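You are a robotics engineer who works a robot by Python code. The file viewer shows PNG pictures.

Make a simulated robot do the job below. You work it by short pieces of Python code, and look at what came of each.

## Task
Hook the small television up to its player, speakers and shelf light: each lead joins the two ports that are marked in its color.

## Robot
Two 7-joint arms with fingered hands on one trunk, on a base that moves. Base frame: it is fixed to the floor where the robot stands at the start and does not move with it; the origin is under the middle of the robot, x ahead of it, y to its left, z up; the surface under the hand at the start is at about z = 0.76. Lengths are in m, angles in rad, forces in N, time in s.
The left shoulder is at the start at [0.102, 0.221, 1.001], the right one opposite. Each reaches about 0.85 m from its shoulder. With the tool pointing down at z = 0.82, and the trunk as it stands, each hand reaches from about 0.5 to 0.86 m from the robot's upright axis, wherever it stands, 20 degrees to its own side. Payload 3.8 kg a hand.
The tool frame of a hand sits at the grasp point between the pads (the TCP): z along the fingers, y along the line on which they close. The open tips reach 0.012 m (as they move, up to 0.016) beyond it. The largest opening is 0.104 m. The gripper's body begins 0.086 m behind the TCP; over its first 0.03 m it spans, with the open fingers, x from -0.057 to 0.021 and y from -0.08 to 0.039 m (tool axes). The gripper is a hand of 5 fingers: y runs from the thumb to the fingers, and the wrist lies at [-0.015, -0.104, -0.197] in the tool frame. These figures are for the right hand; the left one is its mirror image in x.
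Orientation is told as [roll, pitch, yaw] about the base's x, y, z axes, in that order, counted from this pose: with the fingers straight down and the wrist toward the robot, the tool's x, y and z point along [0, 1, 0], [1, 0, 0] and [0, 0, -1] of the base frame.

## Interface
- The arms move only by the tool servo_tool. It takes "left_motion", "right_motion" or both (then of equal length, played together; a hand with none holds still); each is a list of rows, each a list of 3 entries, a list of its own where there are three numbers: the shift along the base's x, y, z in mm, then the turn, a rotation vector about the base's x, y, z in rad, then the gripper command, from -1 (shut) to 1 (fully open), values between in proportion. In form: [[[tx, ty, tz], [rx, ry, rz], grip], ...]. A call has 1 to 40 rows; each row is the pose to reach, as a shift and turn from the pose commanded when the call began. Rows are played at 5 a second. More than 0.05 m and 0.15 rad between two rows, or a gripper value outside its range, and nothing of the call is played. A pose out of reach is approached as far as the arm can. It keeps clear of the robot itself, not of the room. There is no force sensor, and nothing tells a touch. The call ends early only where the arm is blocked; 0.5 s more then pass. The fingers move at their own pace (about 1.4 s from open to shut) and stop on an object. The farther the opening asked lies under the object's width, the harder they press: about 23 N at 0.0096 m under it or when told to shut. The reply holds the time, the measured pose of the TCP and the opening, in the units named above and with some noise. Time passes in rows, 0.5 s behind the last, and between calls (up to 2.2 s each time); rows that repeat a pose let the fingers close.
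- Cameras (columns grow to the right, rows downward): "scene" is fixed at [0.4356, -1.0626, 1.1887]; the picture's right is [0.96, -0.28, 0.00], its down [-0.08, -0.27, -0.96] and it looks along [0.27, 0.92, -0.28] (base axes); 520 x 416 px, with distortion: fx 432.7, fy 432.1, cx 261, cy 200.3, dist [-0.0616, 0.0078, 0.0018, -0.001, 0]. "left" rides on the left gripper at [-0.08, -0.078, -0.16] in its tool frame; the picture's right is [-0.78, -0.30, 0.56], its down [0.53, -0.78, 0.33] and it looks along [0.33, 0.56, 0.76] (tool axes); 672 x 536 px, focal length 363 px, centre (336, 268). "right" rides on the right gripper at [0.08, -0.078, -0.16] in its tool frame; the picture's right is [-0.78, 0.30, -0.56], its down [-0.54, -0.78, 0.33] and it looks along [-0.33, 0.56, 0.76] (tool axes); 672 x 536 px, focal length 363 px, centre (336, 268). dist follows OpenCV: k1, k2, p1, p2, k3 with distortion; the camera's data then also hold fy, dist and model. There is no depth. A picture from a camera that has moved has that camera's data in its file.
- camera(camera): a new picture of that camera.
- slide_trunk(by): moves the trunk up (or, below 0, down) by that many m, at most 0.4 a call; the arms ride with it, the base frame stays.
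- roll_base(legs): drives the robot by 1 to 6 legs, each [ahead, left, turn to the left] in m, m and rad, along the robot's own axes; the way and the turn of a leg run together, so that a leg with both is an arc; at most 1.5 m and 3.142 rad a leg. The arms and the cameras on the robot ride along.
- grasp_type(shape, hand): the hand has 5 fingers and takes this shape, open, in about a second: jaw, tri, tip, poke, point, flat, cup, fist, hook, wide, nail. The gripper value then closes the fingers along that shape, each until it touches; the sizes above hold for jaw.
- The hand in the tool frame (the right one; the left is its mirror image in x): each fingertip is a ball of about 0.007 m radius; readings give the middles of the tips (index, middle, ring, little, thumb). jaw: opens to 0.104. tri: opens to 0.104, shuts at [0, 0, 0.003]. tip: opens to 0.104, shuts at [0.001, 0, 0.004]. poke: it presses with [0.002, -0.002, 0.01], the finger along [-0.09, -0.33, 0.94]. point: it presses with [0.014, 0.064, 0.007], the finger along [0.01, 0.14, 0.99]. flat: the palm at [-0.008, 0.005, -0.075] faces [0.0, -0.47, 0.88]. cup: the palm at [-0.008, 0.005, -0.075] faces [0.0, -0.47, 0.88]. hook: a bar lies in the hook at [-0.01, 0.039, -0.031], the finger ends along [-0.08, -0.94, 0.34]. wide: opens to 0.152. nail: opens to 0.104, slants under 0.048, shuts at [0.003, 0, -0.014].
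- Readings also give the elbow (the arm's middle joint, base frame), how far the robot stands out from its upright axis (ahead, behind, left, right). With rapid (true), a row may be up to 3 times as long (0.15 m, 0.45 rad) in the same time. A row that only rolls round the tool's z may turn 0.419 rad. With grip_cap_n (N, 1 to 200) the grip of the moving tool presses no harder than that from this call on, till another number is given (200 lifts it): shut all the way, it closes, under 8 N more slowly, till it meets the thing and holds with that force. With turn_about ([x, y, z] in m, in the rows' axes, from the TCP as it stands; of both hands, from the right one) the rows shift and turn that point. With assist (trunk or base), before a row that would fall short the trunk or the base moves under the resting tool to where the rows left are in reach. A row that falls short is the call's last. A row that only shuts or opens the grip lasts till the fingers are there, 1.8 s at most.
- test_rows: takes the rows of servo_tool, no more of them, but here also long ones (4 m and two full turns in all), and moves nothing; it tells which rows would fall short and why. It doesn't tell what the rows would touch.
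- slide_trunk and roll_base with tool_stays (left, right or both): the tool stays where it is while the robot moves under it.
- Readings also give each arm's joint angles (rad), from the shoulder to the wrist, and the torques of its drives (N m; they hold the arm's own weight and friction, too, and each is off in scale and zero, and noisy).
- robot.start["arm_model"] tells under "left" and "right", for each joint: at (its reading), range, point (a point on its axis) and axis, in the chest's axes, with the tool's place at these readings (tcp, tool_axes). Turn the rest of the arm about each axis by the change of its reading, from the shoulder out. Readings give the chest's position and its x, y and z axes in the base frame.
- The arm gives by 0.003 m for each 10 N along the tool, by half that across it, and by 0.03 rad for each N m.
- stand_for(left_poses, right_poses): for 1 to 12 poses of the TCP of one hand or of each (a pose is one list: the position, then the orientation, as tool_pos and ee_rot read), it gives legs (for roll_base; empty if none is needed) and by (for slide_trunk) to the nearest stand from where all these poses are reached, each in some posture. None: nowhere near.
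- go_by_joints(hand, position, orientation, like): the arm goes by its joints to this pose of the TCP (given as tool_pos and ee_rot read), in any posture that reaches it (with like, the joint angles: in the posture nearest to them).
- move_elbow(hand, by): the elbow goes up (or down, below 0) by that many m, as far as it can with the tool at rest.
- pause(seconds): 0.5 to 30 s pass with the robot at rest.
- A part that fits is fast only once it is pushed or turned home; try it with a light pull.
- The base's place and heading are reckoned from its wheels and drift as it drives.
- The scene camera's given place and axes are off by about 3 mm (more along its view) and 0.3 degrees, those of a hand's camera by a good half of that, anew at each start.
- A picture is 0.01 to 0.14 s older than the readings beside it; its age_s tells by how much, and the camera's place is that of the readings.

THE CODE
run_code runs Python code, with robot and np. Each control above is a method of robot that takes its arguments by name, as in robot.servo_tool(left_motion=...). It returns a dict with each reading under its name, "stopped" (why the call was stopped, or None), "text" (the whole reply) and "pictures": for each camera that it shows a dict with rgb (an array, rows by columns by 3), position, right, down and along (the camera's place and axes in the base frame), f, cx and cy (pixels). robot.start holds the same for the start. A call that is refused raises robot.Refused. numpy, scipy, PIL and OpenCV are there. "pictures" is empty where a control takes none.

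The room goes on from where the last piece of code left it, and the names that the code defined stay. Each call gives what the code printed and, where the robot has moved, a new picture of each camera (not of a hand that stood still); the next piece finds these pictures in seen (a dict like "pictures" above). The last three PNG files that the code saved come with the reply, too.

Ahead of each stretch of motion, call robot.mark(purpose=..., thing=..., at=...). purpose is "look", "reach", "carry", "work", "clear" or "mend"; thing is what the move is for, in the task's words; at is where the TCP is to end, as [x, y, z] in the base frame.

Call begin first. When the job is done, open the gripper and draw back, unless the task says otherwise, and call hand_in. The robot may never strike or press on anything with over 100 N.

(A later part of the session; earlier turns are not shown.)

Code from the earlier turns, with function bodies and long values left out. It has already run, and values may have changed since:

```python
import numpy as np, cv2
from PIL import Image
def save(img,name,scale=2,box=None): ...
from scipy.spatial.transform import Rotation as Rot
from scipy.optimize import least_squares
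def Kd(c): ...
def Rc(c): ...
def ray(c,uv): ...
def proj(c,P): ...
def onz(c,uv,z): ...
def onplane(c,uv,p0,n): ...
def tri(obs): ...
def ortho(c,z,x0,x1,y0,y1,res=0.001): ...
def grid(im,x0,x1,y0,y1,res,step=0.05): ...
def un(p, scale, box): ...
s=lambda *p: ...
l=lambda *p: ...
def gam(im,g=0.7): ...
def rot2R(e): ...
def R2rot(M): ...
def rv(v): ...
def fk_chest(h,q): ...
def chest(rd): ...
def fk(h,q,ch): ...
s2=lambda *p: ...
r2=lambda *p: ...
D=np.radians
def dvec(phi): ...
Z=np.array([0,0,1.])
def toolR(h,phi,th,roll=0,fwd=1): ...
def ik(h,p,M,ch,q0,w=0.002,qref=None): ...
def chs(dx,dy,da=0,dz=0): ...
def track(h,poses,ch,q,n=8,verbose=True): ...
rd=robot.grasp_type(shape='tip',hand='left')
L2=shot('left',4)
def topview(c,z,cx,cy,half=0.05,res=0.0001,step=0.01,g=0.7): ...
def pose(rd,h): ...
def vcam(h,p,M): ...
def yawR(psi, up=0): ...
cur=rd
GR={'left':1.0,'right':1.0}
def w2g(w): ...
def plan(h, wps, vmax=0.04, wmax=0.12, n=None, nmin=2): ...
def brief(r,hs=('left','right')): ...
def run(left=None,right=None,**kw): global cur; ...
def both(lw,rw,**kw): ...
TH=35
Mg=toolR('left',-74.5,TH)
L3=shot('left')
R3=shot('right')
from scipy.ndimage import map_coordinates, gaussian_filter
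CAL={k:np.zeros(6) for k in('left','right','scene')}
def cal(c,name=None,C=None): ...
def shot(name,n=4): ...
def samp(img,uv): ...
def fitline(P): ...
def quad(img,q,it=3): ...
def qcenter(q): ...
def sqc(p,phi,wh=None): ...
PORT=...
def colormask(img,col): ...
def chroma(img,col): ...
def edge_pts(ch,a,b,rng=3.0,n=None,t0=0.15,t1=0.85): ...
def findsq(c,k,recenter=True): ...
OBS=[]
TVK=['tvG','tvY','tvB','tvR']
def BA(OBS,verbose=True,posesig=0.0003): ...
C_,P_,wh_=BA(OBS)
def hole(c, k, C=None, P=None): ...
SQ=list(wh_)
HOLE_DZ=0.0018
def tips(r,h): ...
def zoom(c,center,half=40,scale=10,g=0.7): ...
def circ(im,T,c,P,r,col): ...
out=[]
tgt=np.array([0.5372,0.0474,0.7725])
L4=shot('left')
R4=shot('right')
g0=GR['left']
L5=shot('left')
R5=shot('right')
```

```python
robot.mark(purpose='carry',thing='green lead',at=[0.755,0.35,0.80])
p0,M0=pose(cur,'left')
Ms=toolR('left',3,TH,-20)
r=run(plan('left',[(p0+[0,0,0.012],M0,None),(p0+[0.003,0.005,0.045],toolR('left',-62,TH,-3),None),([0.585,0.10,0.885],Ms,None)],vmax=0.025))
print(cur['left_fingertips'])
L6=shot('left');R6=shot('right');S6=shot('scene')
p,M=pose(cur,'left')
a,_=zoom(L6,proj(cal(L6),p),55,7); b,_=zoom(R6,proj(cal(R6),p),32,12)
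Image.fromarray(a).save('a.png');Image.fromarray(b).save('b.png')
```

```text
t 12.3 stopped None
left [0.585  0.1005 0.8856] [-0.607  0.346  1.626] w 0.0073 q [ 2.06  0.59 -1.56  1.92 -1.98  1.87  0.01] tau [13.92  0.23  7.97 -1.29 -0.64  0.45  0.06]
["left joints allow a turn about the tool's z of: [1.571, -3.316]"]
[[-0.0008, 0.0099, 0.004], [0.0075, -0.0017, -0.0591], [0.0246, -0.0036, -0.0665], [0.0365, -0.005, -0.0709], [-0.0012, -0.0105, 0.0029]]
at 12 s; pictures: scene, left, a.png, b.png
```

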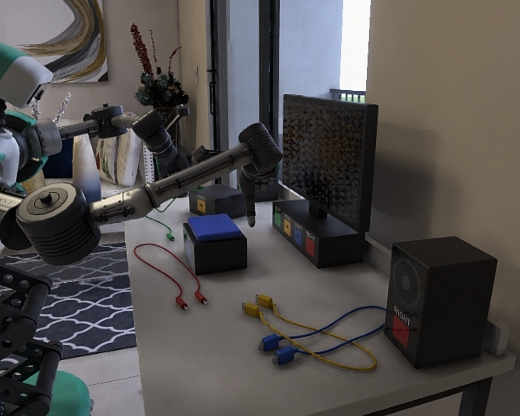

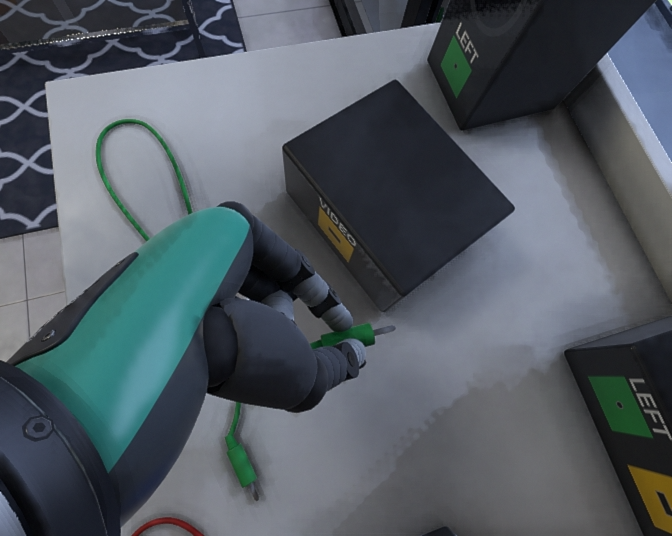

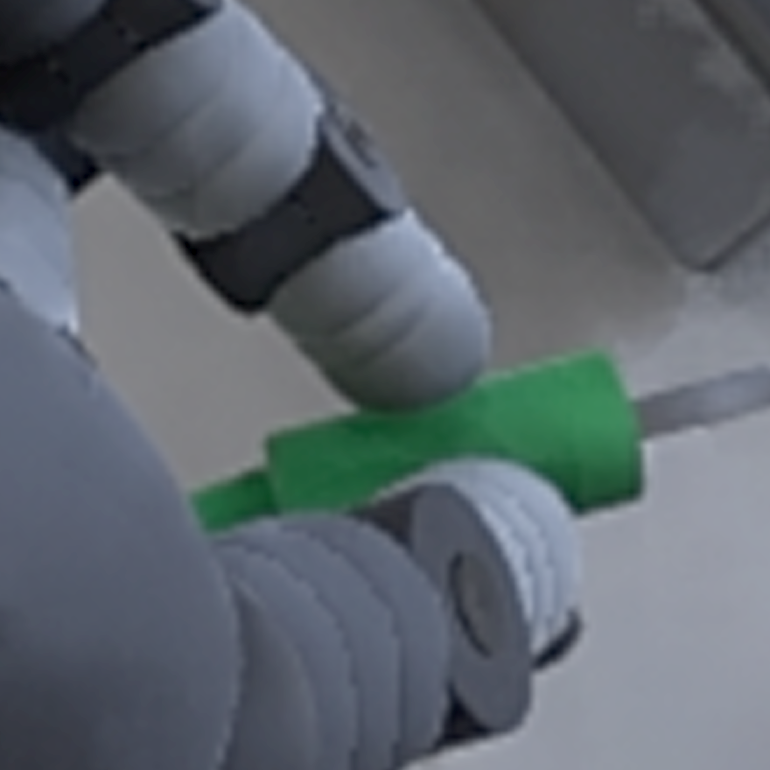

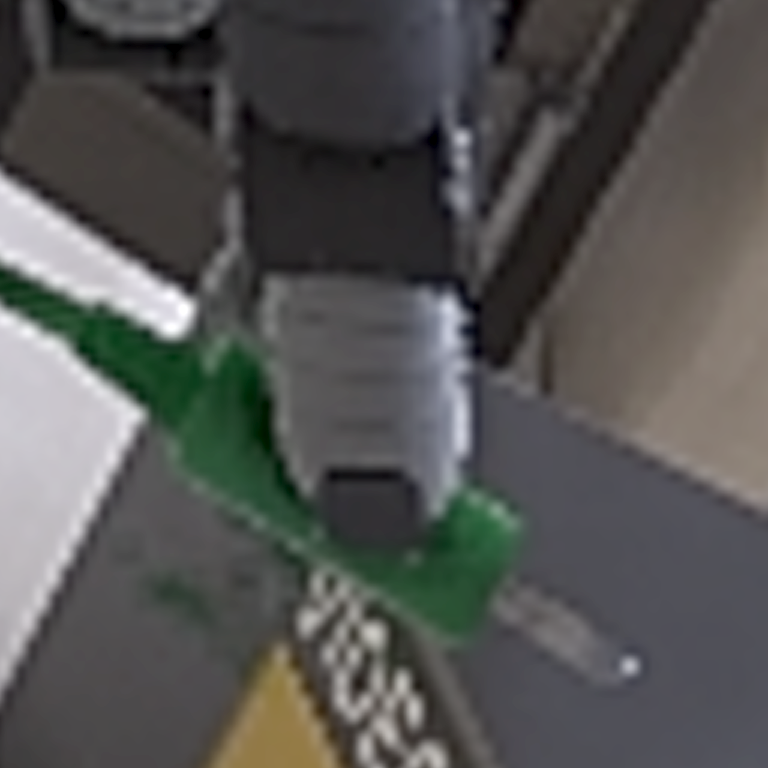

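```python
def cyl_pts(r,x0,x1,n=48):
    a=np.linspace(0,2*np.pi,n,endpoint=False); return np.vstack([np.c_[np.full(n,x),r*np.cos(a),r*np.sin(a)] for x in(x0,x1)])
def box_pts(x0,x1,w,t,rr=0.0):
    base=np.array([[x,y,z] for x in(x0+rr,x1-rr) for y in(-w/2+rr,w/2-rr) for z in(-t/2+rr,t/2-rr)])
    if rr==0: return base
    d=np.array([[i,j,k] for i in(-1,0,1) for j in(-1,0,1) for k in(-1,0,1) if(i,j,k)!=(0,0,0)],float); d/=np.linalg.norm(d,axis=1)[:,None]
    return (base[:,None]+rr*d[None]).reshape(-1,3)
# plug frame: origin at the middle of the body's front face, x along the plug, y wide side
MOD={'G':dict(L=0.028,r=0.0055,pin=0.012),'R':dict(L=0.028,r=0.0055,pin=0.012),'Y':dict(L=0.028,w=0.02,t=0.011,pin=0.009,pw=0.014,pt=0.0045),'B':dict(L=0.028,w=0.018,t=0.010,pin=0.012,pw=0.012,pt=0.0045)}
def body(col,m=None):
    m=m or MOD[col]
    return cyl_pts(m['r'],-m['L'],0) if 'r' in m else box_pts(-m['L'],0,m['w'],m['t'],m.get('rr',0.001))
def pinpts(col):
    m=MOD[col]
    return np.vstack([cyl_pts(0.00175,0,m['pin']-0.0015),[[m['pin'],0,0]]]) if 'r' in m else box_pts(0,m['pin'],m['pw'],m['pt'])
def hull(uv):
    H=cv2.convexHull(uv.astype(np.float32),returnPoints=False).ravel(); P=uv[H]
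    e=np.roll(P,-1,0)-P; k=np.linalg.norm(e,axis=1)>1e-6; P=P[k]; e=np.roll(P,-1,0)-P
    n=np.c_[e[:,1],-e[:,0]]/np.linalg.norm(e,axis=1)[:,None]; n*=np.sign(np.sum(n*(P-P.mean(0)),1))[:,None]
    return P,e,n
def caps(r,h):
    if r is None or h is None: return []
    p,M=pose(r,h); f=np.array(r[h+'_fingertips']); i,t=f[0],f[4]
    cs=[(t+[0,0,0.001],t+[0,-0.006,-0.023],0.0092),(t+[0,-0.006,-0.023],t+[0,-0.012,-0.06],0.011),(t+[0,-0.014,-0.065],t+[0,-0.025,-0.1],0.019),(i+[0,-0.002,0.0015],i+[0,0.014,-0.012],0.0082),(i+[0,0.014,-0.012],i+[0,0.025,-0.033],0.009)]
    return [(p+M@a,p+M@b,rad) for a,b,rad in cs]
def occluded(c,uv,X,cs):
    o=c['position']; out=np.zeros(len(uv),bool); dX=np.linalg.norm(X-o)
    for a,b,rad in cs:
        for t in np.linspace(0,1,9):
            P=a+(b-a)*t; dP=np.linalg.norm(P-o)
            if dP<dX+0.002 and (P-o)@c['along']>0.02: 
                V=np.array([ray(c,u)[1] for u in uv]) if t==0 or 'V' not in locals() else V
                out|=np.linalg.norm(np.cross(V,P-o),axis=1)<rad
    return out
def meas_edges(c,ch,pts3,cs,rng,step=0.8):
    P,e,n=hull(proj(c,pts3)); Ls=np.linalg.norm(e,axis=1); cum=np.r_[0,np.cumsum(Ls)]; s=np.arange(0,cum[-1],step)
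    j=np.searchsorted(cum,s,side='right')-1; B=P[j]+e[j]*((s-cum[j])/Ls[j])[:,None]; N=n[j]
    ss=np.arange(-rng,rng+.01,0.1); uv=B[:,None]+ss[None,:,None]*N[:,None]
    v=map_coordinates(ch,[uv[...,1],uv[...,0]],order=1,mode='nearest'); hi=v[:,:5].mean(1); lo=v[:,-5:].mean(1)
    ref=np.percentile(hi,75); ok=(hi-lo>0.4*ref)&(lo<0.35*hi)
    u=np.clip(((v-lo[:,None])/(hi-lo+1e-9)[:,None]-0.2)/0.6,0,1); off=-rng+(u.sum(1)-0.5)*0.1
    E=B+off[:,None]*N
    if cs: ok&=~occluded(c,B,pts3.mean(0),cs)
    return E[ok]
def fitplug(col,views,p,M,h=None,r=None,free=(),show='a.png',prior=None,it=4,rng0=4,half=None):
    # views: calibrated cameras; returns the plug's frame in the base frame
    m=dict(MOD[col]); chs_=[chroma(c['rgb'],col) for c in views]; cs=caps(r,h); rnd='r' in m; p=np.array(p,float); pi,Mi=p.copy(),M.copy()
    for k in range(it):
        Es=[meas_edges(c,ch,p+body(col,m)@M.T,cs,max(2.2,rng0-k*1.0)) for c,ch in zip(views,chs_)]
        def f(x):
            mm=dict(m); 
            for i,kk in enumerate(free): mm[kk]=m[kk]+x[6+i]
            MM=M@rv(x[3:6]); X=p+x[:3]+body(col,mm)@MM.T; res=[]
            for c,E in zip(views,Es):
                if len(E)==0: continue
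                P,e,n=hull(proj(c,X)); res.append((((E[:,None]-P[None])*n[None]).sum(-1).max(1)-DIL[c['name']])/0.3)
            res.append((p+x[:3]-pi)/0.01); res.append(Rot.from_matrix(Mi.T@MM).as_rotvec()/np.array([0.01 if rnd else 0.3,0.3,0.3]))
            if prior is not None: res.append(prior(p+x[:3],MM))
            return np.concatenate(res)
        s=least_squares(f,np.zeros(6+len(free)),x_scale=np.r_[[1e-3]*3,[0.05]*3,[1e-3]*len(free)],loss='cauchy' if k>0 else 'soft_l1',diff_step=None)
        for i,kk in enumerate(free): m[kk]+=s.x[6+i]
        p=p+s.x[:3]; M=M@rv(s.x[3:6])
    sd=np.sqrt(np.diag(np.linalg.pinv(s.jac.T@s.jac)))*1.5
    print('plug',p,'az %.1f el %.1f roll %.1f'%angs(M),'n',[len(E) for E in Es],'med res %.2f px'%(np.median(np.abs(s.fun))*0.3),'sd mm',(sd[:3]*1000).round(2),'deg',np.degrees(sd[3:6]).round(1),{k:round(m[k],4) for k in free})
    if show: drawplug(col,views,p,M,show,Es,m,half)
    return p,M
DIL={'left':0.15,'right':0.15,'scene':0.15}
def angs(M):
    a=M[:,0]; return np.degrees(np.arctan2(a[1],a[0])),np.degrees(np.arcsin(a[2])),np.degrees(np.arctan2(M[2,1],M[2,2]))
def drawplug(col,views,p,M,show,Es=None,m=None,half=None,marks=()):
    out=[]
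    for i,c in enumerate(views):
        cen=p-0.006*M[:,0]; dist=(cen-c['position'])@c['along']; hh=int((half or 0.03)/dist*c['f']); sc=max(2,int(round(330/hh)))
        im,T=zoom(c,proj(c,cen),hh,sc)
        for pts,cc in((body(col,m),(255,255,255)),(pinpts(col),(255,0,255))):
            P,_,_=hull(proj(c,p+pts@M.T)); cv2.polylines(im,[np.round(T(P)*16).astype(np.int32)],True,cc,1,cv2.LINE_AA,4)
        if Es is not None:
            for e in Es[i]: cv2.circle(im,tuple(np.round(T(e)).astype(int).tolist()),1,(255,0,0),-1)
        for P in marks: cv2.drawMarker(im,tuple(np.round(T(proj(c,P))).astype(int).tolist()),(0,255,255),cv2.MARKER_CROSS,14,1)
        out.append(cv2.resize(im,(660,660),interpolation=cv2.INTER_AREA))
    Image.fromarray(np.hstack(out)).save(show)
def frame(az,el=0,roll=0): return Rot.from_euler('ZYX',[az,-el,roll],degrees=True).as_matrix()
PORT['spkL']=[np.array([0.775,0.345,0.796]),2.86]
for c,ks in((L6,['tvG','player','spkL']),):
    for k in ks:
        q,e=findsq(c,k); OBS.append((c,k,q)); print(k,round(e,2),(q-proj(cal(c),sqc(*PORT[k]))).round(1).ravel())
C_,P_,wh_=BA(OBS)
```

```text
tvG 0.02 [7.8 5.6 8.6 6.9 6.6 5.9 6.1 4.7]
player 0.04 [5.9 3.2 7.1 4.6 6.4 4.4 5.4 3.7]
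spkL 0.02 [-2.5  6.  -0.8  7.2 -0.9  7.1 -2.5  6. ]
left [ 4.2813  0.9268  1.676  -5.3362  3.9656 -1.0791]
right [  7.1556   6.6553   8.1035 -10.9437  11.7074  -0.3737]
scene [ 1.7056 -2.2597 -1.2957  7.179  -1.0443 -2.478 ]
tvG [array([0.795 , 0.0077, 0.797 ]), np.float64(2.6417489550137265)]
tvY [array([ 0.7983, -0.0622,  0.797 ]), np.float64(2.6417489550137265)]
tvB [array([ 0.8015, -0.132 ,  0.797 ]), np.float64(2.6417489550137265)]
tvR [array([ 0.8047, -0.2019,  0.797 ]), np.float64(2.6417489550137265)]
player [array([0.6113, 0.1888, 0.7961]), np.float64(24.465647252042313)]
spkL [array([0.7721, 0.3404, 0.7972]), np.float64(4.6911973904175355)]
spkR [array([ 0.8137, -0.5585,  0.7957]), np.float64(-2.3211663782491647)]
wh [0.044  0.0364] pitch 0.06997027625876981 dil [0.0316 0.0766 0.1338 0.1235 0.0625 0.0947 0.0427] sd tv [0.4007 0.3214 0.4161 1.5142 0.058 ]
rms [('l', 'tvG', 0.15), ('l', 'tvY', 0.18), ('l', 'tvB', 0.21), ('l', 'tvR', 0.28), ('r', 'tvG', 0.29), ('r', 'tvY', 0.12), ('r', 'tvB', 0.2), ('r', 'tvR', 0.4), ('s', 'tvG', 0.54), ('s', 'tvY', 0.27), ('s', 'tvB', 0.38), ('s', 'tvR', 0.16), ('s', 'player', 0.35), ('s', 'spkR', 0.12), ('l', 'tvG', 0.64), ('l', 'tvY', 0.61), ('l', 'tvB', 0.64), ('l', 'tvR', 0.66), ('r', 'player', 0.45), ('r', 'tvY', 0.09), ('l', 'tvG', 0.23), ('l', 'tvY', 0.23), ('l', 'tvB', 0.26), ('l', 'tvR', 0.49), ('l', 'player', 0.19), ('l', 'tvG', 0.22), ('l', 'player', 0.17), ('l', 'spkL', 0.07)]
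at 12 s; pictures: none, as the robot has not moved
```

```python
CAL={k:np.zeros(7) for k in CAL}
def cal(c,name=None,C=None,dv=None):
    name=name or c['name']; d=(C or CAL)[name]; dv=c.get('dv',np.zeros(6)) if dv is None else dv
    A=Rc(c); A2=rv(d[3:6]+dv[3:])@A
    o={k:v for k,v in c.items() if k not in('rd','dv')}; o['position']=np.array(c['position'])+A.T@(d[:3]+dv[:3]); o['right'],o['down'],o['along']=A2; o['name']=name
    o['f']=c['f']*(1+d[6])
    if 'fy' in c: o['fy']=c['fy']*(1+d[6])
    return o
def sqres(cc,q,pk,wh,dil):
    m=proj(cc,sqc(*pk,wh)); t=np.roll(m,-1,0)-m; n=np.c_[-t[:,1],t[:,0]]/np.linalg.norm(t,axis=1)[:,None]; n*=np.sign(np.sum(n*(m-m.mean(0)),1))[:,None]
    q2=np.roll(q,-1,0)
    return np.concatenate([np.sum(n*(q*(1-u)+q2*u-m),1)-dil for u in(0.25,0.75)])
def BA(OBS,verbose=True,sp=0.0012,sr=0.003,sf=1e-5):
    others=[k for k in PORT if k not in TVK and any(o[1]==k for o in OBS)]
    views=[]
    for o in OBS:
        if not any(o[0] is v for v in views): views.append(o[0])
    vi=[[i for i,v in enumerate(views) if v is o[0]][0] for o in OBS]; no=len(others)
    x0=np.r_[CAL['left'],CAL['right'],CAL['scene'],np.mean([PORT[k][0] for k in TVK],0),D(PORT['tvG'][1]),0.07,SQ,np.ravel([np.r_[PORT[k][0],D(PORT[k][1])] for k in others]),np.zeros(7*len(views))]
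    def unpack(x):
        C={'left':x[0:7],'right':x[7:14],'scene':x[14:21]}; P={}
        for i,k in enumerate(TVK): P[k]=[x[21:24]+dvec(np.degrees(x[24])+90)*x[25]*(1.5-i),np.degrees(x[24])]
        for i,k in enumerate(others): P[k]=[x[28+4*i:31+4*i],np.degrees(x[31+4*i])]
        return C,P,x[26:28],x[28+4*no:].reshape(-1,7)
    def f(x):
        C,P,wh,V=unpack(x); res=[]; cs=[cal(v,C=C,dv=V[j,:6]) for j,v in enumerate(views)]
        for (c,k,q),j in zip(OBS,vi): res.append(sqres(cs[j],q,P[k],wh,V[j,6])/(0.35 if c['name']=='scene' else 0.12))
        for n,(s1,s2) in(('left',(0.002,0.003)),('right',(0.002,0.003)),('scene',(0.004,0.006))): res+=[C[n][:3]/s1,C[n][3:6]/s2,C[n][6:]/sf]
        res+=[(V[:,6]-0.1)/0.1,V[:,:3].ravel()/sp,V[:,3:6].ravel()/sr,[(x[25]-0.07)/0.0002]]
        for i,k in enumerate(others): res.append([(P[k][0][2]-x[23])/0.0003,(P[k][1]-PORT[k][1])/5])
        return np.concatenate(res)
    r=least_squares(f,x0,x_scale='jac',loss='soft_l1',f_scale=2.5)
    C,P,wh,V=unpack(r.x); sd=np.sqrt(np.diag(np.linalg.pinv(r.jac.T@r.jac)))
    if verbose:
        for n in C: print(n,(C[n]*1000).round(1))
        for k in P: print(k,P[k])
        print('wh',wh,'pitch',r.x[25],'sd tv',sd[21:25]*1000,'cost',r.cost)
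        for v,d in zip(views,V): print(v['name'],'dpos base',(Rc(v).T@d[:3]*1000).round(1),'drot base',(-Rc(v).T@d[3:6]*1000).round(1),'dil',d[6].round(2))
        e=r.fun[:8*len(OBS)].reshape(-1,8)
        print('rms/sig',[(o[0]['name'][0],o[1],round(float(np.sqrt((x**2).mean())),1)) for o,x in zip(OBS,e)])
    return C,P,wh,views,V
out=BA(OBS)
out2=BA(OBS,sf=0.02)
```

```text
left [ 2.5  0.1  0.  -1.4  0.4 -0.5 -0. ]
right [ 1.2  0.8  1.6 -0.9  0.3  0.7  0. ]
scene [ 1.5 -0.5 -1.4  3.7 -0.  -2.4 -0. ]
tvG [array([0.7936, 0.0076, 0.7983]), np.float64(2.6332901400301236)]
tvY [array([ 0.7968, -0.0623,  0.7983]), np.float64(2.6332901400301236)]
tvB [array([ 0.8   , -0.1322,  0.7983]), np.float64(2.6332901400301236)]
tvR [array([ 0.8033, -0.2021,  0.7983]), np.float64(2.6332901400301236)]
player [array([0.6097, 0.1881, 0.7984]), np.float64(24.232177786634924)]
spkL [array([0.7698, 0.3395, 0.7982]), np.float64(4.73497692621053)]
spkR [array([ 0.8103, -0.5613,  0.7982]), np.float64(-2.4635178261130766)]
wh [0.0438 0.0363] pitch 0.06996755357937617 sd tv [1.147  1.0988 1.5128 2.2306] cost 74.45561472514038
left dpos base [-0.5  0.1  0.2] drot base [ 0.3 -2.5 -0.3] dil 0.12
right dpos base [-0.5 -0.1 -0. ] drot base [ 0.6 -0.5  1.3] dil 0.09
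scene dpos base [ 0.1 -0.1  0.1] drot base [-0.7  0.8 -0.2] dil 0.17
left dpos base [-0.2 -0.6 -0.3] drot base [-0.6 -0.2 -1.7] dil 0.24
right dpos base [0.8 0.6 0. ] drot base [-0.3 -0.4 -0.3] dil 0.08
left dpos base [ 0.2 -0.2  0.7] drot base [-1.4  1.1 -1.4] dil 0.19
left dpos base [ 0.2  0.3 -0.7] drot base [0.5 2.1 1. ] dil 0.09
rms/sig [('l', 'tvG', 1.0), ('l', 'tvY', 1.0), ('l', 'tvB', 1.0), ('l', 'tvR', 1.1), ('r', 'tvG', 0.5), ('r', 'tvY', 1.0), ('r', 'tvB', 0.9), ('r', 'tvR', 0.8), ('s', 'tvG', 1.5), ('s', 'tvY', 0.8), ('s', 'tvB', 1.1), ('s', 'tvR', 0.5), ('s', 'player', 1.0), ('s', 'spkR', 0.5), ('l', 'tvG', 0.8), ('l', 'tvY', 0.6), ('l', 'tvB', 0.8), ('l', 'tvR', 0.4), ('r', 'player', 0.6), ('r', 'tvY', 0.5), ('l', 'tvG', 0.9), ('l', 'tvY', 0.4), ('l', 'tvB', 0.9), ('l', 'tvR', 0.3), ('l', 'player', 0.7), ('l', 'tvG', 0.6), ('l', 'player', 0.5), ('l', 'spkL', 0.7)]
left [ 2.5  0.   0.4 -1.3  0.6 -0.4 -2. ]
right [ 1.4  0.9  1.3 -1.   0.3  0.8  0.2]
scene [ 1.  -0.7 -0.3  3.7 -0.4 -2.3 -2.6]
tvG [array([0.7937, 0.0075, 0.7984]), np.float64(2.63294238710255)]
tvY [array([ 0.7969, -0.0624,  0.7984]), np.float64(2.63294238710255)]
tvB [array([ 0.8002, -0.1323,  0.7984]), np.float64(2.63294238710255)]
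tvR [array([ 0.8034, -0.2023,  0.7984]), np.float64(2.63294238710255)]
player [array([0.6097, 0.1882, 0.7985]), np.float64(24.244628487957275)]
spkL [array([0.7699, 0.3396, 0.7983]), np.float64(4.768794966039362)]
spkR [array([ 0.8103, -0.5615,  0.7983]), np.float64(-2.5287044470996483)]
wh [0.0438 0.0363] pitch 0.07000976054417825 sd tv [1.1922 1.11   1.5817 2.2417] cost 74.11509121347237
left dpos base [-0.4  0.2  0.2] drot base [ 0.5 -2.8 -0.5] dil 0.12
right dpos base [-0.5 -0.2  0. ] drot base [ 0.6 -0.6  1.2] dil 0.1
scene dpos base [ 0.1 -0.   0.1] drot base [-0.7  0.8 -0.3] dil 0.18
left dpos base [-0.2 -0.6 -0.3] drot base [-0.6 -0.2 -1.7] dil 0.24
right dpos base [0.7 0.6 0. ] drot base [-0.3 -0.4 -0.1] dil 0.09
left dpos base [ 0.2 -0.2  0.8] drot base [-1.3  1.3 -1.3] dil 0.2
left dpos base [ 0.2  0.3 -0.7] drot base [0.4 2.  1.2] dil 0.1
rms/sig [('l', 'tvG', 1.0), ('l', 'tvY', 1.0), ('l', 'tvB', 1.0), ('l', 'tvR', 1.1), ('r', 'tvG', 0.5), ('r', 'tvY', 1.0), ('r', 'tvB', 0.9), ('r', 'tvR', 0.8), ('s', 'tvG', 1.5), ('s', 'tvY', 0.8), ('s', 'tvB', 1.0), ('s', 'tvR', 0.5), ('s', 'player', 1.0), ('s', 'spkR', 0.5), ('l', 'tvG', 0.8), ('l', 'tvY', 0.6), ('l', 'tvB', 0.8), ('l', 'tvR', 0.4), ('r', 'player', 0.6), ('r', 'tvY', 0.5), ('l', 'tvG', 0.9), ('l', 'tvY', 0.5), ('l', 'tvB', 0.9), ('l', 'tvR', 0.3), ('l', 'player', 0.7), ('l', 'tvG', 0.5), ('l', 'player', 0.5), ('l', 'spkL', 0.8)]
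at 12 s; pictures: none, as the robot has not moved
```

```python
def accept(out):
    global SQ
    C,P,wh,views,V=out; CAL.update({k:v.copy() for k,v in C.items()}); PORT.update(P); SQ=list(wh)
    for v,d in zip(views,V): v['dv']=d[:6].copy()
accept(out)
def addobs(c,ks):
    for k in ks:
        q,e=findsq(c,k); print(c['name'],k,round(e,2),(q-proj(cal(c),sqc(*PORT[k]))).round(1).ravel())
        if e<0.2: OBS.append((c,k,q))
addobs(R6,['tvY','player'])
accept(BA(OBS,verbose=False))
print(R6['dv']*1000,R3['dv']*1000,L6['dv']*1000)
p,M=pose(cur,'left')
pp,PM=fitplug('G',[cal(L6),cal(R6)],p+0.018*dvec(3)-[0,0,0.005],frame(3),'left',cur,free=('L','r'))
def incam(c,p,M): A=Rc(c); return A@(p-c['position']),A@M
def fromcam(c,x): A=Rc(c); return c['position']+A.T@x[0],A.T@x[1]
print('in tool',(pp-p)@M,PM[:,0]@M)
```

```text
right tvY 0.07 [-0.3 -0.3 -0.2  0.1 -0.3  0.2 -0.5 -0.1]
right player 0.02 [-0.4 -0.6 -0.5 -0.3 -0.5 -0.1 -0.5 -0.5]
[ 0.1997 -0.1284  0.4124  0.6335  0.0668 -0.0964] [ 0.4116 -0.0962  0.5537  0.3288 -0.0843  0.0539] [ 0.0303 -0.073   0.8855 -0.0255  2.3487  0.1098]
plug [0.6021 0.1017 0.8776] az 13.4 el -3.4 roll 0.3 n [22, 59] med res 0.09 px sd mm [0.24 0.37 0.21] deg [0.9 1.4 2.7] {'L': np.float64(0.0268), 'r': np.float64(0.0061)}
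in tool [-0.0099  0.003   0.0159] [-0.8093  0.1878  0.5566]
at 12 s; pictures: a.png
```

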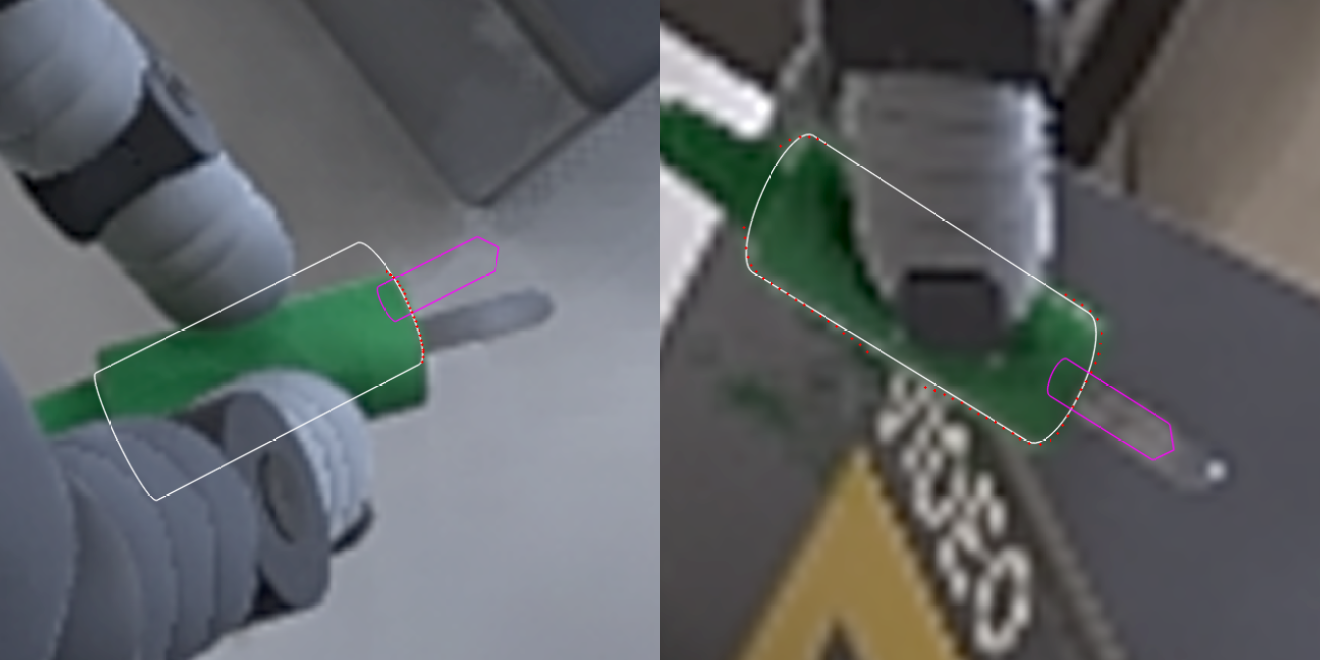

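```python
def coarse(col,views,p,M,rng=0.008):
    obs=[]
    for c in views:
        ch=chroma(c['rgb'],col); cen=p-MOD[col]['L']/2*M[:,0]; R_=int(rng/((cen-c['position'])@c['along'])*c['f'])+1
        P,_,_=hull(proj(c,p+body(col)@M.T)); m=np.zeros(ch.shape,np.uint8); cv2.fillConvexPoly(m,np.round(P).astype(np.int32),1); ys,xs=np.nonzero(m)
        u0=proj(c,cen).round().astype(int); loc=ch[max(0,u0[1]-25):u0[1]+25,max(0,u0[0]-25):u0[0]+25]; mk=np.clip(ch/(0.5*np.percentile(loc,98)),0,1)
        best=max((mk[np.clip(ys+dy,0,ch.shape[0]-1),np.clip(xs+dx,0,ch.shape[1]-1)].mean()-1e-5*(dx*dx+dy*dy),dx,dy) for dx in range(-R_,R_+1) for dy in range(-R_,R_+1))
        obs.append((c,proj(c,cen)+best[1:]))
    if len(obs)>1: return p+tri(obs)[0]-cen
    o,v=ray(*obs[0]); return p+o+v*((cen-o)@v)-cen
ZT=0.762
pz=lambda z0,s=0.0002:(lambda p,M:np.array([(p[2]-z0)/s,M[2,0]/0.01]))
M_=frame(-74.5); p_=coarse('G',[cal(L4)],np.array([0.542,0.031,0.7675]),M_)
fitplug('G',[cal(L4)],p_,M_,free=('L','r'),prior=pz(0.7675),show='b.png')
p_=coarse('G',[cal(L3),cal(R3)],np.array([0.504,0.02,0.7675]),M_)
fitplug('G',[cal(L3),cal(R3),cal(L2)],p_,M_,free=('L','r'),show='c.png')
MOD['G']['pin']=MOD['R']['pin']=0.014
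vs=[cal(L6),cal(R6)]; p_=coarse('G',vs,p+0.018*dvec(3)-[0,0,0.005],frame(0,-3))
pp,PM=fitplug('G',vs,p_,frame(0,-3),'left',cur,free=('L','r'))
print('in tool',(pp-p)@M,PM[:,0]@M)
```

```text
plug [0.5437 0.0306 0.7675] az -72.8 el -2.4 roll 0.0 n [157] med res 0.04 px sd mm [0.16 0.19 0.3 ] deg [0.9 2.1 0.9] {'L': np.float64(0.0267), 'r': np.float64(0.0059)}
plug [0.5056 0.0197 0.7662] az -72.5 el -8.3 roll 0.1 n [147, 71, 68] med res 0.10 px sd mm [0.09 0.08 0.48] deg [0.9 1.5 0.3] {'L': np.float64(0.0269), 'r': np.float64(0.0058)}
plug [0.6029 0.0984 0.8784] az 1.4 el 0.8 roll 0.0 n [50, 61] med res 0.10 px sd mm [0.08 0.08 0.22] deg [0.9 0.8 1.1] {'L': np.float64(0.0279), 'r': np.float64(0.0057)}
in tool [-0.0101 -0.0004  0.0165] [-0.8224 -0.0338  0.5679]
at 12 s; pictures: b.png, c.png, a.png
```

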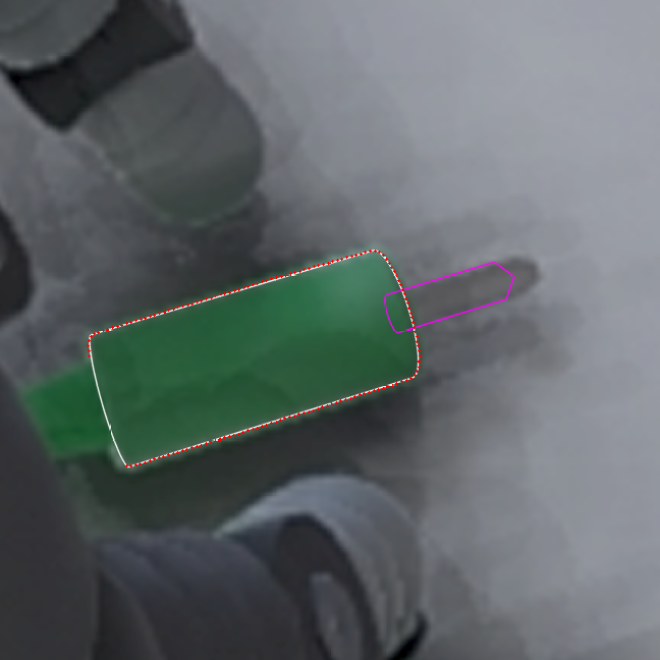

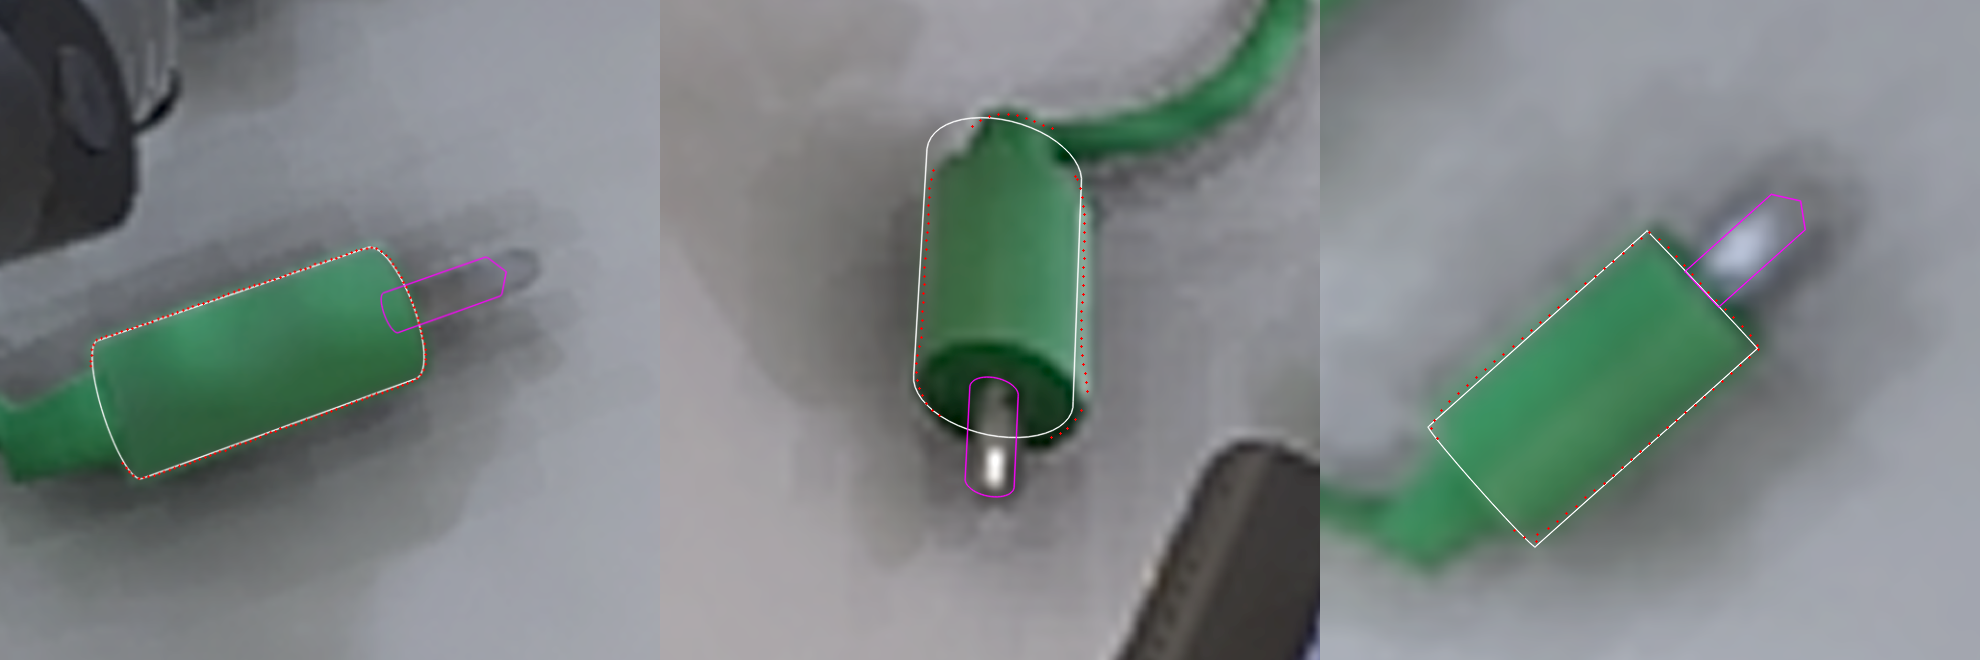

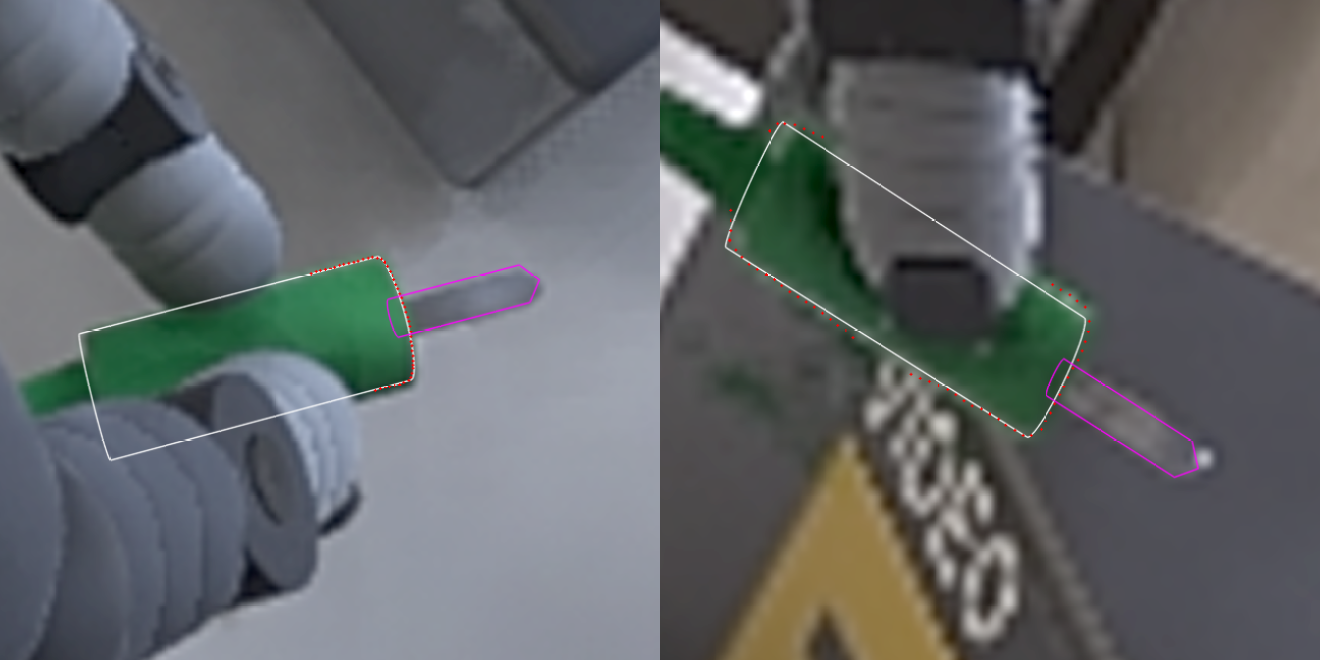

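```python
for k in 'GR': MOD[k].update(L=0.027,r=0.00575,pin=0.014)
HS=np.array([[0,-0.0105,0.003,.008],[0,-0.016,-0.02,.010],[0,-0.02,-0.04,.010],[0,-0.024,-0.058,.012],[0,-0.035,-0.085,.02],[0,-0.045,-0.11,.02],
[0.001,0.009,0.004,.0075],[0.002,0.024,-0.008,.008],[0.004,0.035,-0.028,.009],[0.007,0.032,-0.05,.009],[0.01,0.028,-0.075,.012],[0.008,0,-0.1,.016],
[-0.011,0.03,-0.032,.009],[-0.028,0.028,-0.037,.009],[-0.045,0.022,-0.048,.009],[-0.01,0.005,-0.04,.009],[-0.026,0.003,-0.046,.009],[-0.04,0.0,-0.054,.009],
[-0.046,0.02,-0.08,.013],[-0.046,-0.01,-0.1,.013],[-0.044,-0.04,-0.12,.015],[-0.015,-0.06,-0.14,.04],[-0.015,-0.104,-0.197,.058],[0.08,-0.078,-0.16,.028],[0.045,-0.075,-0.157,.02]])
def boxes():
    B={}
    def mk(k,depth,width,z0,z1,back=0,p=None):
        pk,phi=PORT[k]; pk=pk if p is None else p; c=pk+dvec(phi)*(back+depth/2); return (np.array([c[0],c[1],(z0+z1)/2]),phi,np.array([depth,width,z1-z0])/2)
    tvc=np.mean([PORT[k][0] for k in TVK],0)
    B['player']=mk('player',0.116,0.15,ZT,0.836); B['light']=mk('light',0.116,0.15,ZT,0.852)
    B['spkL']=mk('spkL',0.115,0.10,ZT,0.93); B['spkR']=mk('spkR',0.115,0.10,ZT,0.93)
    B['tvbase']=mk('tvG',0.11,0.295,ZT,0.834,p=tvc); B['screen']=mk('tvG',0.03,0.44,0.865,1.13,back=0.045,p=tvc)
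    B['table']=(np.array([0.68,-0.11,ZT-0.02]),2.7,np.array([0.29,0.545,0.02])); B['wall']=(np.array([1.07,0,1]),2.7,np.array([0.1,2,1]))
    return B
def clear(h,p,M,w=0.01,skip=()):
    X=HS[:,:3].copy(); X[:2,1]-=(w-0.008)/2; X[2,1]-=(w-0.008)/3; X[6:8,1]+=(w-0.008)/2; X[8,1]+=(w-0.008)/4
    if h=='left': X[:,0]*=-1
    X=p+X@M.T; out={}
    for k,(c,phi,hs) in boxes().items():
        if k in skip: continue
        Y=np.abs((X-c)@rv(Z*D(phi)))-hs; d=np.linalg.norm(np.clip(Y,0,None),axis=1)+np.minimum(Y.max(1),0)-HS[:,3]
        out[k]=(d.min(),int(d.argmin()))
    return out
def check(h,rows,thr=0.03,test=True):
    p0,M0=pose(cur,h); worst={}
    for i,(t,w,g) in enumerate(rows):
        for k,(d,j) in clear(h,p0+np.array(t)/1000,rv(w)@M0,max(0.008,(g+1)*0.052)).items():
            if k not in worst or d<worst[k][0]: worst[k]=(round(float(d),4),'part',j,'row',i)
    print(len(rows),'rows; clearance',{k:v for k,v in worst.items() if v[0]<thr})
    if test: print(robot.test_rows(**{h+'_motion':rows})['text'].split('\n')[0:-1])
def H(k): return PORT[k][0]+Z*HOLE_DZ
def toolfor(k,col,pt,at,gap,roll=None,Mnow=None,Mt=None):
    # tool pose that puts the plug's tip `gap` in front of the hole; pt,at: plug front and axis in the tool frame
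    d=dvec(PORT[k][1]); a=Mnow@at; ax=np.cross(a,d); Mn=rv(ax/max(np.linalg.norm(ax),1e-9)*np.arctan2(np.linalg.norm(ax),a@d))@Mnow
    if roll: Mn=rv(d*D(roll))@Mn
    return H(k)-d*(gap+MOD[col]['pin'])-Mn@pt,Mn
pp,PM=fitplug('G',vs,pp,PM,'left',cur,show=None)
pt,at=(pp-p)@M,PM[:,0]@M; PC=incam(cal(L6),pp,PM)
pe,Me=toolfor('spkL','G',pt,at,0.008,Mnow=M); print(pe,R2rot(Me))
rows=plan('left',[([0.66,0.25,0.89],Me,None),(pe+[-0.008,0,0.05],Me,None),(pe,Me,None)],vmax=0.03)
check('left',rows)
print(clear('left',pe+0.022*dvec(4.7),Me))
```

```text
plug [0.6028 0.0984 0.8785] az 1.7 el 0.6 roll 0.1 n [51, 56] med res 0.10 px sd mm [0.07 0.08 0.21] deg [0.9 0.8 1.1] {}
[0.7301 0.3386 0.8072] [-0.5959  0.346   1.6822]
14 rows; clearance {'player': (0.0254, 'part', 3, 'row', 13), 'spkL': (0.0293, 'part', 6, 'row', 13)}
['every row is in reach']
{'player': (np.float64(0.028073542685582625), 17), 'light': (np.float64(0.29836290308229113), 22), 'spkL': (np.float64(0.0073651683136818635), 6), 'spkR': (np.float64(0.7567571985975569), 22), 'tvbase': (np.float64(0.261323663875367), 22), 'screen': (np.float64(0.19514448351157337), 22), 'table': (np.float64(0.03170252677351056), 6), 'wall': (np.float64(0.19116835599719648), 0)}
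at 12 s; pictures: scene
```

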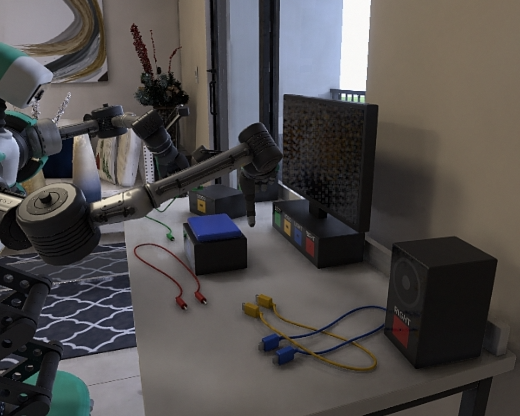

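```python
r=run(rows)
L7=shot('left');R7=shot('right')
p,M=pose(cur,'left'); print('miss',(p-pe)*1000,Rot.from_matrix(M@Me.T).as_rotvec())
a,_=zoom(L7,proj(cal(L7),H('spkL')),70,6); b,_=zoom(R7,proj(cal(R7),H('spkL')),32,12)
Image.fromarray(a).save('a.png');Image.fromarray(b).save('b.png')
```

```text
t 15.5 stopped None
left [0.731  0.3384 0.8065] [-0.595  0.351  1.681] w 0.0 q [ 1.96  0.85 -1.7   1.39 -2.1   1.36 -0.55] tau [14.22 -0.26  7.44 -0.46 -0.74 -0.15  0.12]
["left joints allow a turn about the tool's z of: [1.222, -1.571]"]
miss [ 0.9122 -0.1997 -0.6801] [-0.0051  0.0003 -0.0015]
at 16 s; pictures: scene, left, a.png, b.png
```

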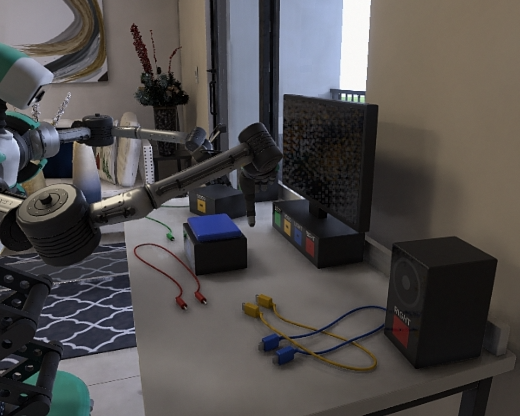

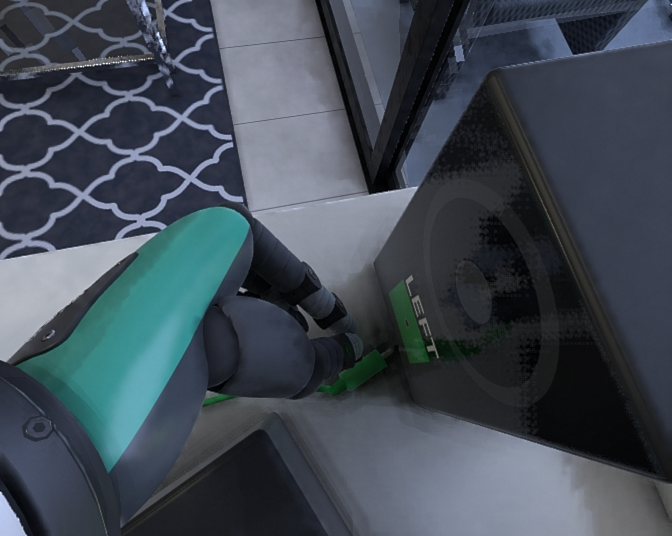

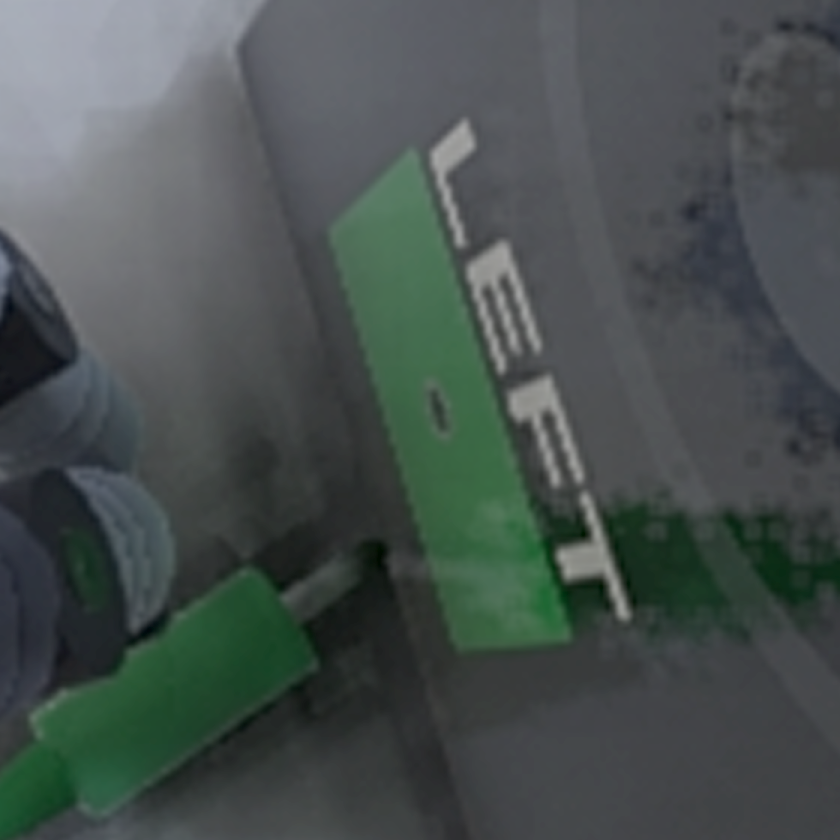

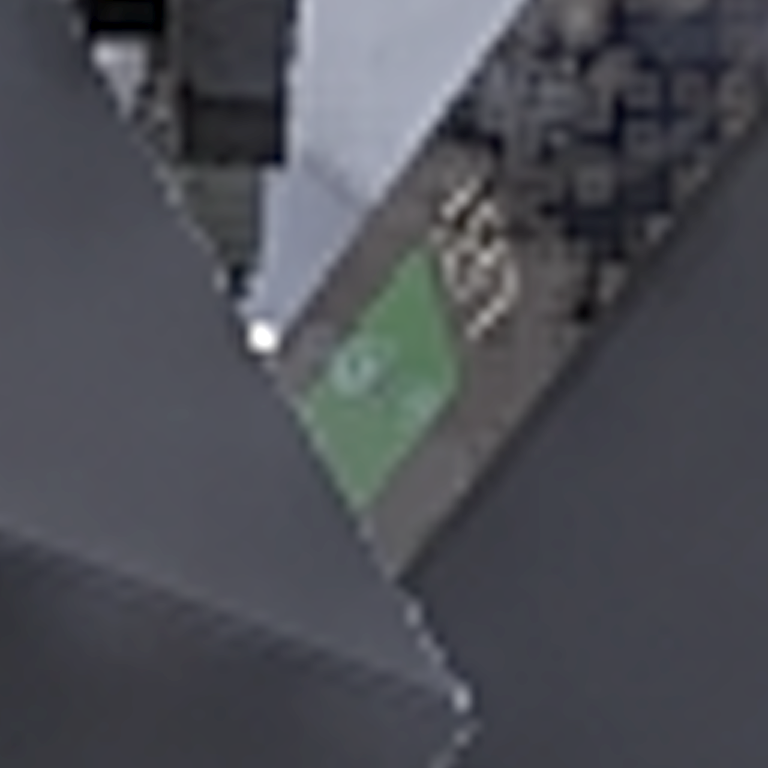

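```python
addobs(L5,TVK+['player']); addobs(L7,['spkL'])
accept(BA(OBS,verbose=False)); print({k:PORT[k] for k in('tvG','spkL','player')})
lev=lambda p,M:np.array([M[2,0]/0.002])
M_=frame(-74); vs=[cal(L3),cal(R3),cal(L4)]
p_=coarse('G',vs,np.array([0.505,0.02,0.7675]),M_)
pg2,Mg2=fitplug('G',vs,p_,M_,prior=lev,show='a.png')
# table height from the TV base's lower edge
ims=[]
for c in (L3,L4):
    cc=cal(c); res=0.0002; U,V=np.meshgrid(np.arange(0.05,-0.05,-res),np.arange(0.79,0.745,-res)); P=PORT['tvG'][0]*[1,1,0]+U[...,None]*dvec(92.6)+V[...,None]*Z
    uv=proj(cc,P).astype(np.float32); im=gam(cv2.remap(c['rgb'],uv[...,0],uv[...,1],cv2.INTER_CUBIC)).copy()
    for z in(0.77,0.765,0.76,0.755): im[int((0.79-z)/res),::6]=(255,255,0); cv2.putText(im,str(z),(0,int((0.79-z)/res)),0,0.4,(255,255,0))
    ims.append(im)
Image.fromarray(np.hstack(ims)).resize((2000,450)).save('b.png')
Image.fromarray(np.hstack([gam(cv2.resize(c['rgb'][295:385,300:410],None,fx=7,fy=7,interpolation=cv2.INTER_CUBIC)) for c in(L5,L6)])).save('c.png')
```

```text
left tvG 0.06 [-0.6  1.4 -0.4  1.3 -0.4  1.4 -0.6  1.3]
left tvY 0.08 [-0.7  1.  -0.1  0.8 -0.2  1.3 -0.7  1.4]
left tvB 0.09 [-0.8  0.7 -0.   0.6 -0.2  0.9 -0.9  1.2]
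left tvR 0.07 [-0.5  0.7 -0.1  0.6 -0.2  0.8 -0.8  0.9]
left player 0.02 [-0.7  3.7  0.   3.2  0.2  3.  -0.4  3.4]
left spkL 0.04 [ 3.1 -2.1  3.3 -1.3  2.7 -1.4  2.9 -1.6]
{'tvG': [array([0.7939, 0.0078, 0.798 ]), np.float64(2.633297931812615)], 'spkL': [array([0.7699, 0.3399, 0.798 ]), np.float64(4.615715391574234)], 'player': [array([0.6098, 0.1885, 0.7982]), np.float64(24.195198006753554)]}
plug [0.5057 0.0197 0.7676] az -73.5 el 0.0 roll -0.0 n [148, 66, 183] med res 0.13 px sd mm [0.08 0.05 0.3 ] deg [0.9 0.2 0.1] {}
at 16 s; pictures: a.png, b.png, c.png
```

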